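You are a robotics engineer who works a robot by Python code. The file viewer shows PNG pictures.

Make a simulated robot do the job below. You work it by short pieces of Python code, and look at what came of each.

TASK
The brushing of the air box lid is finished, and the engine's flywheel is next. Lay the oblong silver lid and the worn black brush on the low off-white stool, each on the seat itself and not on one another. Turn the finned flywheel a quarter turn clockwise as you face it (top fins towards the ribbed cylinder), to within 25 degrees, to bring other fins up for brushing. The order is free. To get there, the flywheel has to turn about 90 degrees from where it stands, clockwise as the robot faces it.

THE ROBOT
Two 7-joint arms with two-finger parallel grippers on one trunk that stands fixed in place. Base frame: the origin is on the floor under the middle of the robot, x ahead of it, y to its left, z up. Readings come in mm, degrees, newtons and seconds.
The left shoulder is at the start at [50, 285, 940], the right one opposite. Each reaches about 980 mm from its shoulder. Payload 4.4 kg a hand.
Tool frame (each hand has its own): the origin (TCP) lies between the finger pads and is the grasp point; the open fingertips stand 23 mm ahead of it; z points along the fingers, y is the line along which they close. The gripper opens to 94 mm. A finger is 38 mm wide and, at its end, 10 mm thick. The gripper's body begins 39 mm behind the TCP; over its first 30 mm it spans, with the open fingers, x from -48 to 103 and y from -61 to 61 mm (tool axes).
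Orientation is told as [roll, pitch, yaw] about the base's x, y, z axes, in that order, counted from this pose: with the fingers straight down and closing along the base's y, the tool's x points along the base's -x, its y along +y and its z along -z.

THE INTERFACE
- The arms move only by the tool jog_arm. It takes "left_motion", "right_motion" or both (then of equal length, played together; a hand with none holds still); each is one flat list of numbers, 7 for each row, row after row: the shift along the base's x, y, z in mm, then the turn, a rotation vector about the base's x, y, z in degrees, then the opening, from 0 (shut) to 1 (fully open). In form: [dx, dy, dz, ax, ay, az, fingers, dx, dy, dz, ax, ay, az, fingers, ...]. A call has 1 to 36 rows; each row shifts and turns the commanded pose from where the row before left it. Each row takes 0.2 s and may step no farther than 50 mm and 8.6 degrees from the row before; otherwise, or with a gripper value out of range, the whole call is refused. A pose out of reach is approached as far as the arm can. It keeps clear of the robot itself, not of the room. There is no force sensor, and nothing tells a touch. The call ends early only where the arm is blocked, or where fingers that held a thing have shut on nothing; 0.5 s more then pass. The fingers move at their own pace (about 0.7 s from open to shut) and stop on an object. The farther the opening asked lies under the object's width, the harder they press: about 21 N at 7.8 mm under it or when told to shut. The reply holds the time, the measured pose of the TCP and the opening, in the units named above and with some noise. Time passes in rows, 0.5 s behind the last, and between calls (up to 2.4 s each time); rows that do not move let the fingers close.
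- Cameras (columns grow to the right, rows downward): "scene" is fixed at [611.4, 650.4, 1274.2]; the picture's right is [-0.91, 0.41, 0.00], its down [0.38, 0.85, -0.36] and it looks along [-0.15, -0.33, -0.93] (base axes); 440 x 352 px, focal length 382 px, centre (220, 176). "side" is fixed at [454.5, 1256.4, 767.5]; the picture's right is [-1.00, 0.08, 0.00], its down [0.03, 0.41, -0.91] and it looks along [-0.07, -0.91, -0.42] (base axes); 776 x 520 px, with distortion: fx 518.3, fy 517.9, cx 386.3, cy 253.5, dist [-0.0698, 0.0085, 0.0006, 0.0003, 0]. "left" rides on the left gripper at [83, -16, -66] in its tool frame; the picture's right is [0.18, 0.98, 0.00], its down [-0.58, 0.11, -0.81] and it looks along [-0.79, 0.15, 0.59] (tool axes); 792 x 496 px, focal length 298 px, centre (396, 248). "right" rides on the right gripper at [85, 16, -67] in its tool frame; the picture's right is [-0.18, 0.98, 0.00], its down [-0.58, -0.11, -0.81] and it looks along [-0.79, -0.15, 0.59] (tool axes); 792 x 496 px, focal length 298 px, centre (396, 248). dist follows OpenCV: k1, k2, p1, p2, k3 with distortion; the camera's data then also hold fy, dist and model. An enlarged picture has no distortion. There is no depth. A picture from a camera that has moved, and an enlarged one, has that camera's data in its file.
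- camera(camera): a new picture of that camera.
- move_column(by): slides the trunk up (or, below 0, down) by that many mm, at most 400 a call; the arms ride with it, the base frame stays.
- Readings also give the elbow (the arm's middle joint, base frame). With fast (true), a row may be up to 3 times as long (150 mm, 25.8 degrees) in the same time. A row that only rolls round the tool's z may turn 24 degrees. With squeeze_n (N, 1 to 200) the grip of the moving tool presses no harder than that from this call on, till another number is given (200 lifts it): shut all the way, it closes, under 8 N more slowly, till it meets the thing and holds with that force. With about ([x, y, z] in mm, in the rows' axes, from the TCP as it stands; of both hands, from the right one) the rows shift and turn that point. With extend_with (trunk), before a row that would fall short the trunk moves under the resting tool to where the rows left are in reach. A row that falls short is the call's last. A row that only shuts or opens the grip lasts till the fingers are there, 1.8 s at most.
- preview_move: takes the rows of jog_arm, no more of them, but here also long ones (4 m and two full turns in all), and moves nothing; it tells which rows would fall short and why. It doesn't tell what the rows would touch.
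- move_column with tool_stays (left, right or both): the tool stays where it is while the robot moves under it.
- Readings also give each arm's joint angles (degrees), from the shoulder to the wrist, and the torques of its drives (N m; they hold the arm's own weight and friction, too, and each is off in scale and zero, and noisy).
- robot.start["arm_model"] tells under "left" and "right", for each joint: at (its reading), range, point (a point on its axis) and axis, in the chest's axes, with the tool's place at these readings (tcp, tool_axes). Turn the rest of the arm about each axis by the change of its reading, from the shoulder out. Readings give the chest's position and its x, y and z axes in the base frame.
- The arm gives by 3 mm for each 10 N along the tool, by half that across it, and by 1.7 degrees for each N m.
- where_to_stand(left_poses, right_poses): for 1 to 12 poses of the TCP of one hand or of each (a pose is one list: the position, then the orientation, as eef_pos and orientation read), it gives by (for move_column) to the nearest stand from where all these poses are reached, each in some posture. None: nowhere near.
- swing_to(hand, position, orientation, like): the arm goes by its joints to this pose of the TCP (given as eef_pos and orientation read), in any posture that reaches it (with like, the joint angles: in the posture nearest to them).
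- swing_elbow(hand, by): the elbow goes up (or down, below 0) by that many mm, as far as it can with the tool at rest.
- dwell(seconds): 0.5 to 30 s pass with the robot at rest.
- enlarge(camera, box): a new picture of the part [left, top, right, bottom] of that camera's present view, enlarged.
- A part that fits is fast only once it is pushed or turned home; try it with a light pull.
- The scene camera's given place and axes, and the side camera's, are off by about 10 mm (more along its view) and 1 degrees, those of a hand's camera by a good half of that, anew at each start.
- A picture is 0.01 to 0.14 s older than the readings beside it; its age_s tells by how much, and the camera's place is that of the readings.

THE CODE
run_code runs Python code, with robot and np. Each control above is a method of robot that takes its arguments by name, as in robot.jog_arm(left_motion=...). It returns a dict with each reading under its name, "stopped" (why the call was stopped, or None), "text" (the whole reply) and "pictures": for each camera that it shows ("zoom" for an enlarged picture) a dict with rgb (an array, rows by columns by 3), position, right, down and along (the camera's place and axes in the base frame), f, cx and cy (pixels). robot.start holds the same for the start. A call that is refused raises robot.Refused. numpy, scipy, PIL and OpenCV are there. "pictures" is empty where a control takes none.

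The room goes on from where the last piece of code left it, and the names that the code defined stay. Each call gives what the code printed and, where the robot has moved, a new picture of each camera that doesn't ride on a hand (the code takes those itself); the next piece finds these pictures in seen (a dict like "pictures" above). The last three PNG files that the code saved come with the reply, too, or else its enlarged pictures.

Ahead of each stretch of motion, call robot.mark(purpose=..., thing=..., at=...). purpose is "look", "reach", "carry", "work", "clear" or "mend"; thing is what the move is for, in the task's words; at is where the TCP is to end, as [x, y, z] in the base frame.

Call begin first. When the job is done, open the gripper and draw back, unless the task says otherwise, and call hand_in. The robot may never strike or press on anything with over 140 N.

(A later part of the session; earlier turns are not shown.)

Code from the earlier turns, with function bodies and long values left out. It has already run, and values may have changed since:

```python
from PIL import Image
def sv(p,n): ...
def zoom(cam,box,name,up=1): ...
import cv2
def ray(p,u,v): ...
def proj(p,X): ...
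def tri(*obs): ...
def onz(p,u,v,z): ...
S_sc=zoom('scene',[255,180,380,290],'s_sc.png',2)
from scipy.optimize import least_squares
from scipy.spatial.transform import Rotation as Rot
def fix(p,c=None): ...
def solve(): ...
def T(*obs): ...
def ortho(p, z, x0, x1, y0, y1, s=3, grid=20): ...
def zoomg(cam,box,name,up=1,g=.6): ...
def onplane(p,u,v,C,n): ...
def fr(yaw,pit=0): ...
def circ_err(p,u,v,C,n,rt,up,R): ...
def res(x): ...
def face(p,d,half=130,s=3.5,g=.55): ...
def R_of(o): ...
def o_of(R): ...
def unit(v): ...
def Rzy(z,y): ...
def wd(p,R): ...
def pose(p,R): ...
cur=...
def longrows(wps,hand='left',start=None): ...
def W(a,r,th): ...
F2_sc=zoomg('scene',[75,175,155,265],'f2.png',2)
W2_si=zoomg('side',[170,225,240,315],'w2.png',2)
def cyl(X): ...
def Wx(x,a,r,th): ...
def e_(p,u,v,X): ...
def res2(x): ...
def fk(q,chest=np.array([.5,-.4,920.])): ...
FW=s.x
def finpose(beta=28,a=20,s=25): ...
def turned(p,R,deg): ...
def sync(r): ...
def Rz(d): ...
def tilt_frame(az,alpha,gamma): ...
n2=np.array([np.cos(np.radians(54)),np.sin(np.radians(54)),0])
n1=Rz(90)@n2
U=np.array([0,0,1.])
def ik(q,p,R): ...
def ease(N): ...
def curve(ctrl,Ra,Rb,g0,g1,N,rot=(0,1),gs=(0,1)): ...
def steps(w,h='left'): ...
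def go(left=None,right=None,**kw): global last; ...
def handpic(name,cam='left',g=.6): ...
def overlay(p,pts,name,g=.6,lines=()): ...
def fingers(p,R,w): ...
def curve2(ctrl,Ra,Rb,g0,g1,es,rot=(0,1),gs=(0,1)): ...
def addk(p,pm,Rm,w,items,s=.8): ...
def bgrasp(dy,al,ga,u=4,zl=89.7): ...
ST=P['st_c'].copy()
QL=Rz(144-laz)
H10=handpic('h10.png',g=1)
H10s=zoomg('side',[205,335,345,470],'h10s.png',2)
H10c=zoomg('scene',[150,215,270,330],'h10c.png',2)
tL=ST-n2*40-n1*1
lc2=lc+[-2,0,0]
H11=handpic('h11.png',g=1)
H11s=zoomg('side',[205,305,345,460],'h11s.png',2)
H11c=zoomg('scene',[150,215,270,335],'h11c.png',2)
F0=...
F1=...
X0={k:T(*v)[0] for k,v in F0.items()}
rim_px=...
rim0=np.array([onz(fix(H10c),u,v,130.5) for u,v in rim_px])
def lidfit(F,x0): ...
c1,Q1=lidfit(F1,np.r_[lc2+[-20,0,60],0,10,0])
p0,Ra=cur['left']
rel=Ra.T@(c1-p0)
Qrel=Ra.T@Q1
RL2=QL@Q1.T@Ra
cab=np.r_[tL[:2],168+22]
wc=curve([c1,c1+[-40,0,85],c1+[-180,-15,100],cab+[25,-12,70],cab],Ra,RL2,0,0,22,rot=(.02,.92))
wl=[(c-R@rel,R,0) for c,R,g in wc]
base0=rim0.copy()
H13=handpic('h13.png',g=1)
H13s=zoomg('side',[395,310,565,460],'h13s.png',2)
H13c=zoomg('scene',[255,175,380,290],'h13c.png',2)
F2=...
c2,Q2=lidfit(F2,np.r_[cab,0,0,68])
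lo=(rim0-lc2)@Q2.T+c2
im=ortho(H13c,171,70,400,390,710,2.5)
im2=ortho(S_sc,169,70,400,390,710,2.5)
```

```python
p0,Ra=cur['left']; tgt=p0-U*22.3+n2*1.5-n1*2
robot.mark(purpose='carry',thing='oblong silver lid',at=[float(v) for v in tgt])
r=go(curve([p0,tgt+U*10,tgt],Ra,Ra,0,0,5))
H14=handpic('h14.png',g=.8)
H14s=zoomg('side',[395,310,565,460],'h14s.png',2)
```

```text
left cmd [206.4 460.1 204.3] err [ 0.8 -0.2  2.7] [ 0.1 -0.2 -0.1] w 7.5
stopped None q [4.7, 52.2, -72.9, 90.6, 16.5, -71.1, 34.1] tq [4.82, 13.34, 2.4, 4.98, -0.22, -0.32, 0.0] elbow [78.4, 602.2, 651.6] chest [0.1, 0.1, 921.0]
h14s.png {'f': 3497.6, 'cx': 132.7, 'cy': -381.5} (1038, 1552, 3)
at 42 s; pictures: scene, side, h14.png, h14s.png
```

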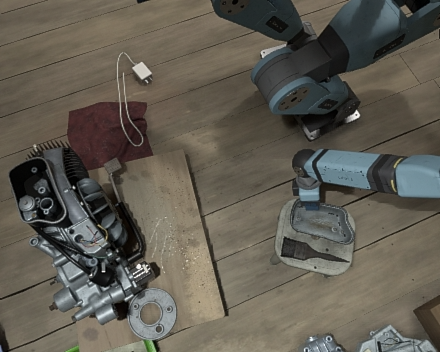

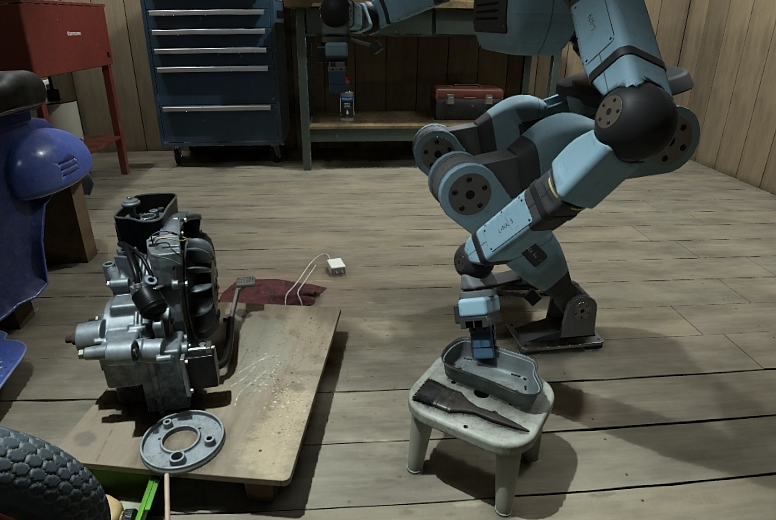

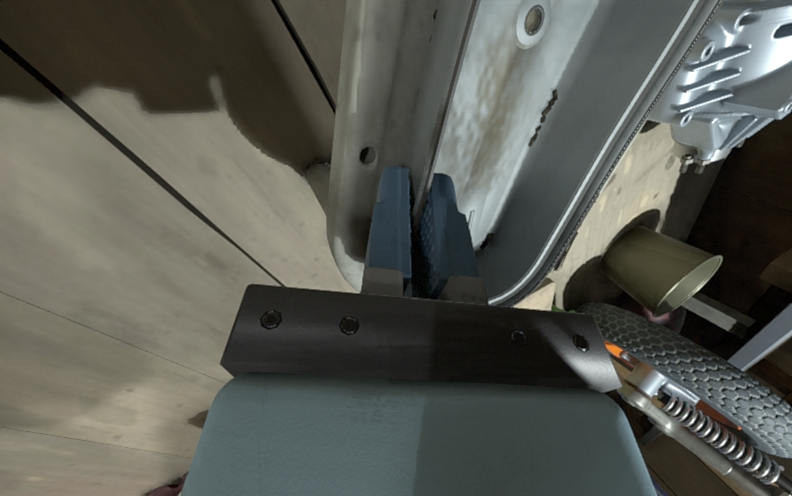

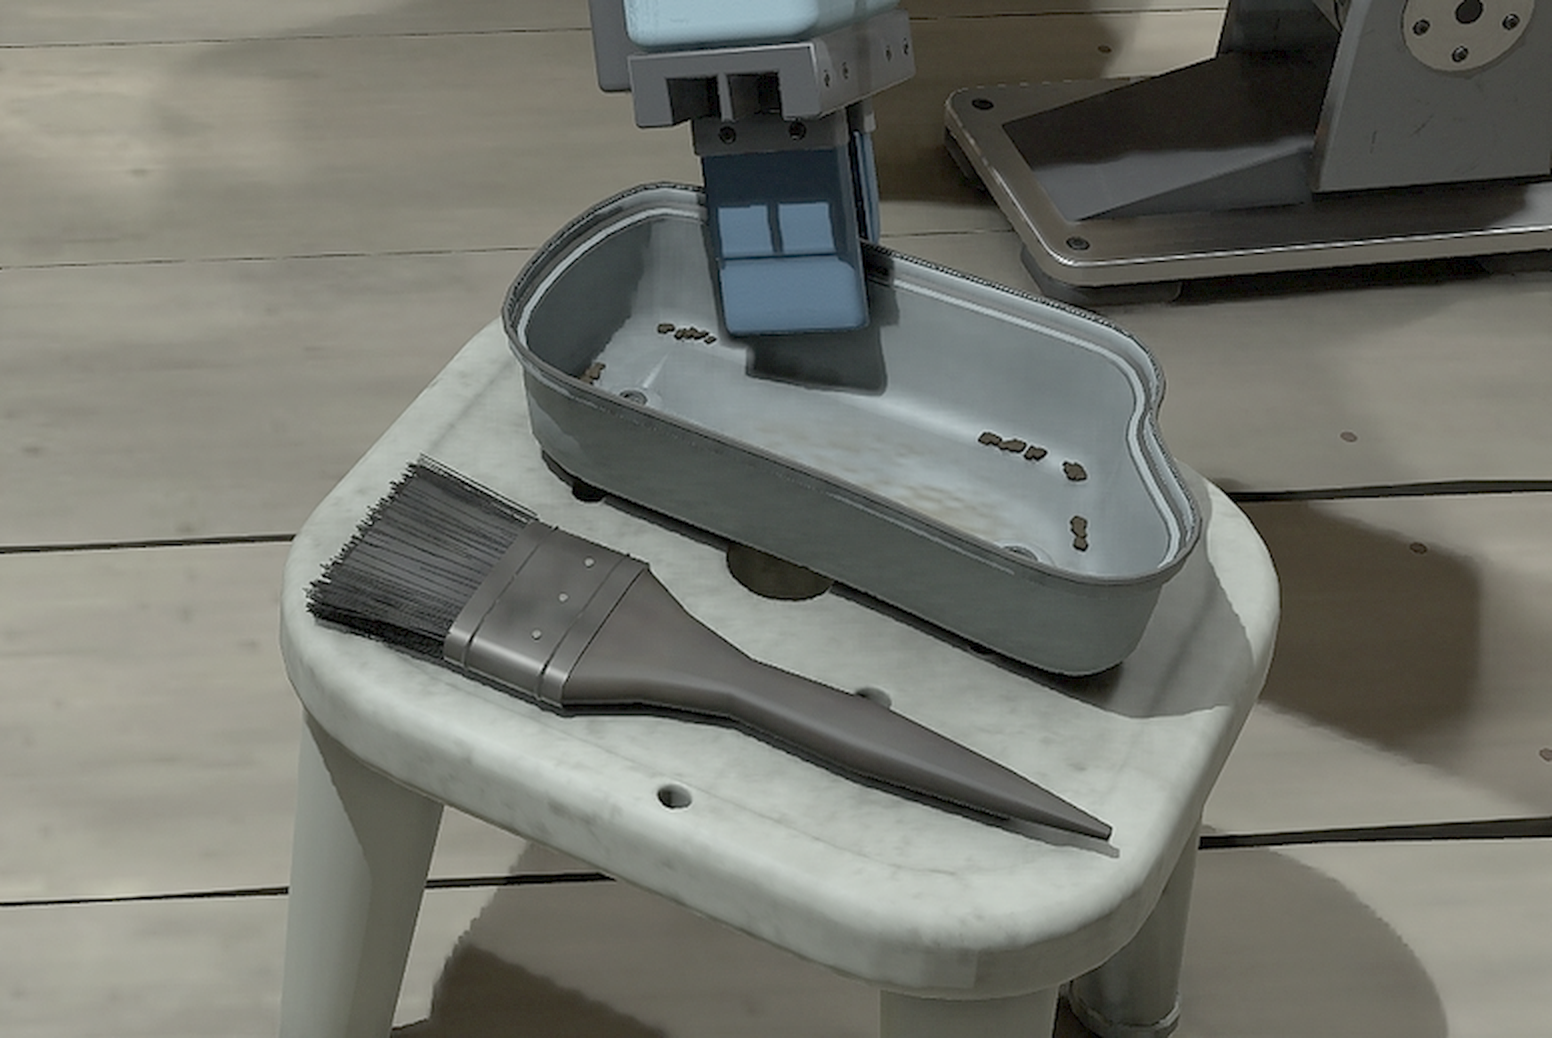

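```python
p0,Ra=cur['left']; end=p0+[15,-15,200]
wl=[(p0,Ra,30/94)]+curve([p0,p0-70*Ra[:,2],end],Ra,Ra,30/94,1,10,gs=(.3,.95)); print(steps(wl))
robot.mark(purpose='clear',thing='oblong silver lid',at=[float(v) for v in end])
r=go(wl)
E_s=zoomg('side',[395,310,565,520],'e_s.png',1)
E_c=zoomg('scene',[255,175,380,290],'e_c.png',2)
E_f=zoomg('scene',[75,175,155,265],'e_f.png',2)
E_w=zoomg('side',[170,225,240,315],'e_w.png',2)
gm=lambda p:(255*(np.asarray(p['rgb'])/255.)**.6).astype(np.uint8)
pts=[W(FW[8],FW[9],FW[10]+90+k*360/14)-[0,0,3] for k in range(-6,1)]+[W(FW[11],FW[12],FW[13]+90+k*360/14)-[0,0,3] for k in range(-6,1)]+[W(39,100,-89+90)-[0,0,3]]
overlay(E_f,pts,'t1.png'); overlay(E_w,pts,'t2.png')
a=np.hstack([gm(F2_sc),np.array(Image.open('t1.png'))]); b=np.hstack([gm(W2_si)[:,300:1180],np.array(Image.open('t2.png'))[:,300:1180]])
Image.fromarray(np.vstack([a,b])).save('f1.png'); Image.fromarray(gm(E_s)).save('f2.png'); Image.fromarray(gm(E_c)).save('f3.png')
```

```text
(11, np.float64(28.3), np.float64(0.0))
left cmd [221.4 445.1 404.3] err [-0.2  1.4  0.8] [-0.4 -0.1  0.1] w 93.6
stopped None q [7.3, 69.5, -68.0, 123.1, 25.4, -87.9, 35.6] tq [5.15, 15.87, 3.87, 6.97, -0.08, -0.6, -0.01] elbow [77.6, 672.8, 758.6] chest [-0.5, -1.1, 921.0]
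e_s.png {'f': 1239.7, 'cx': 158.2, 'cy': -135.3} (519, 776, 3)
e_c.png {'f': 2339.6, 'cx': -156.3, 'cy': 6.7} (704, 880, 3)
e_f.png {'f': 2989.4, 'cx': 1261.9, 'cy': 8.3} (704, 880, 3)
e_w.png {'f': 5895.6, 'cx': 2860.5, 'cy': 329.9} (1038, 1552, 3)
at 45 s; pictures: scene, side, f1.png, f2.png, f3.png
```

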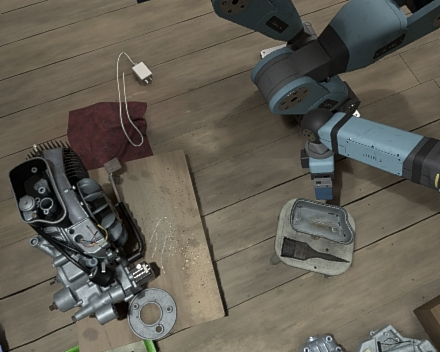

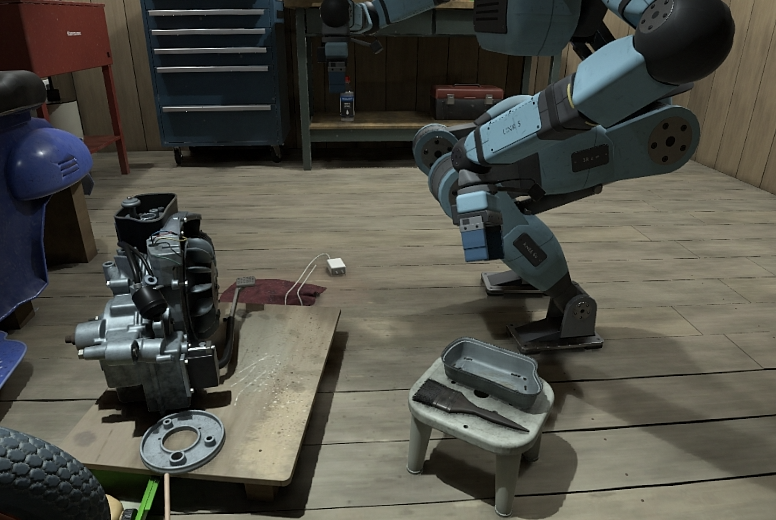

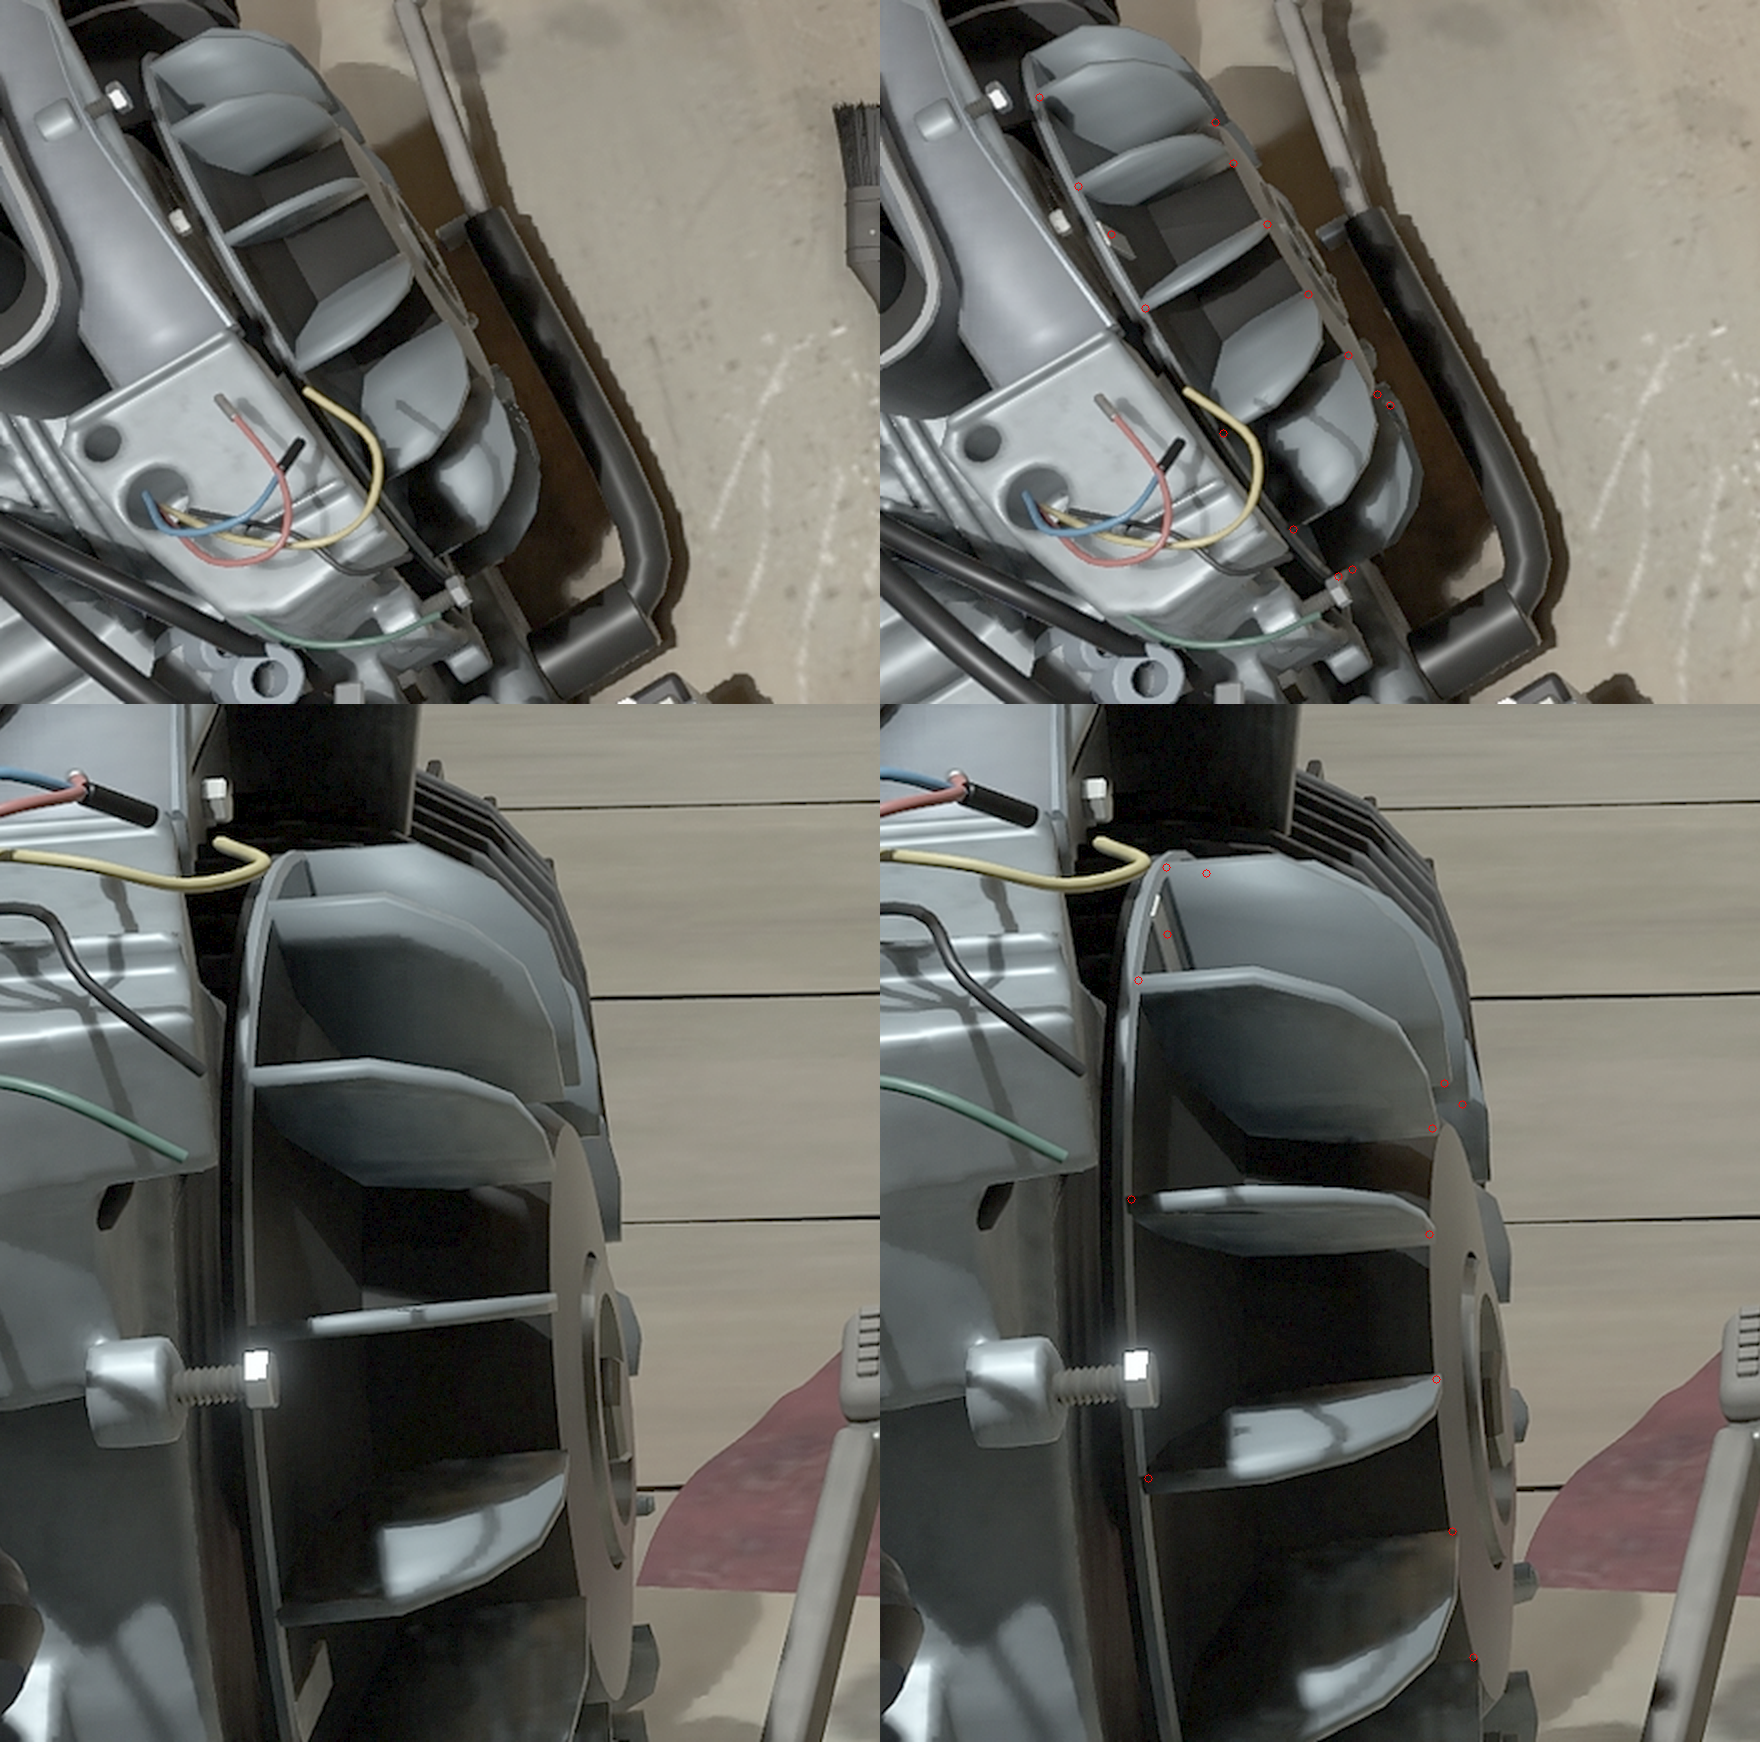

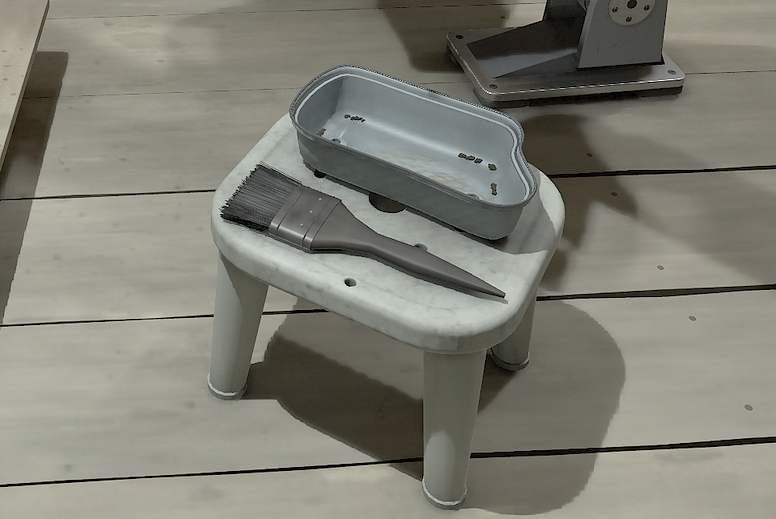

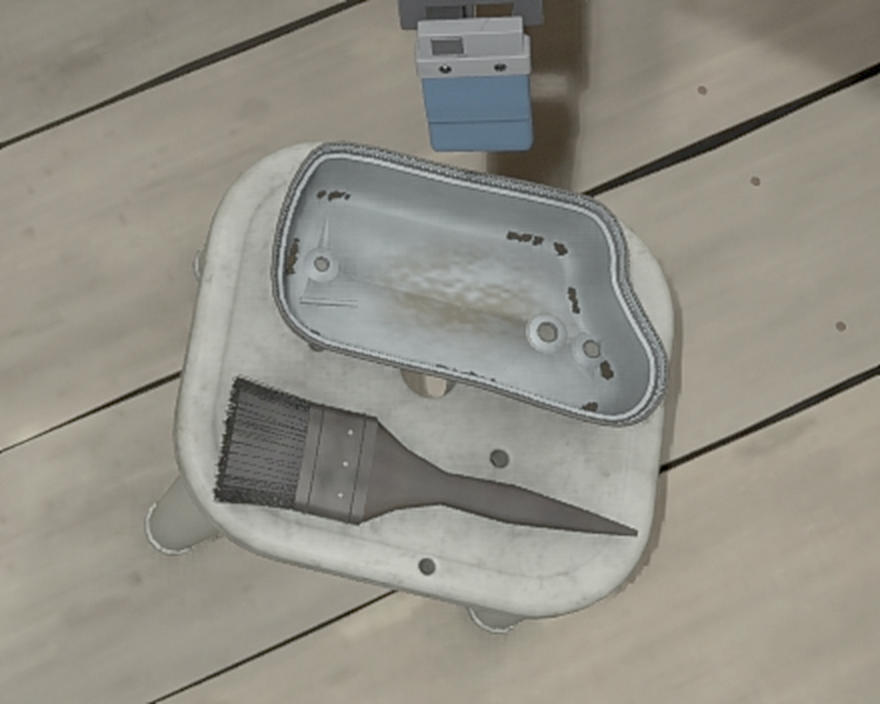

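Request:
hand_in()

```text
Handed in.
```

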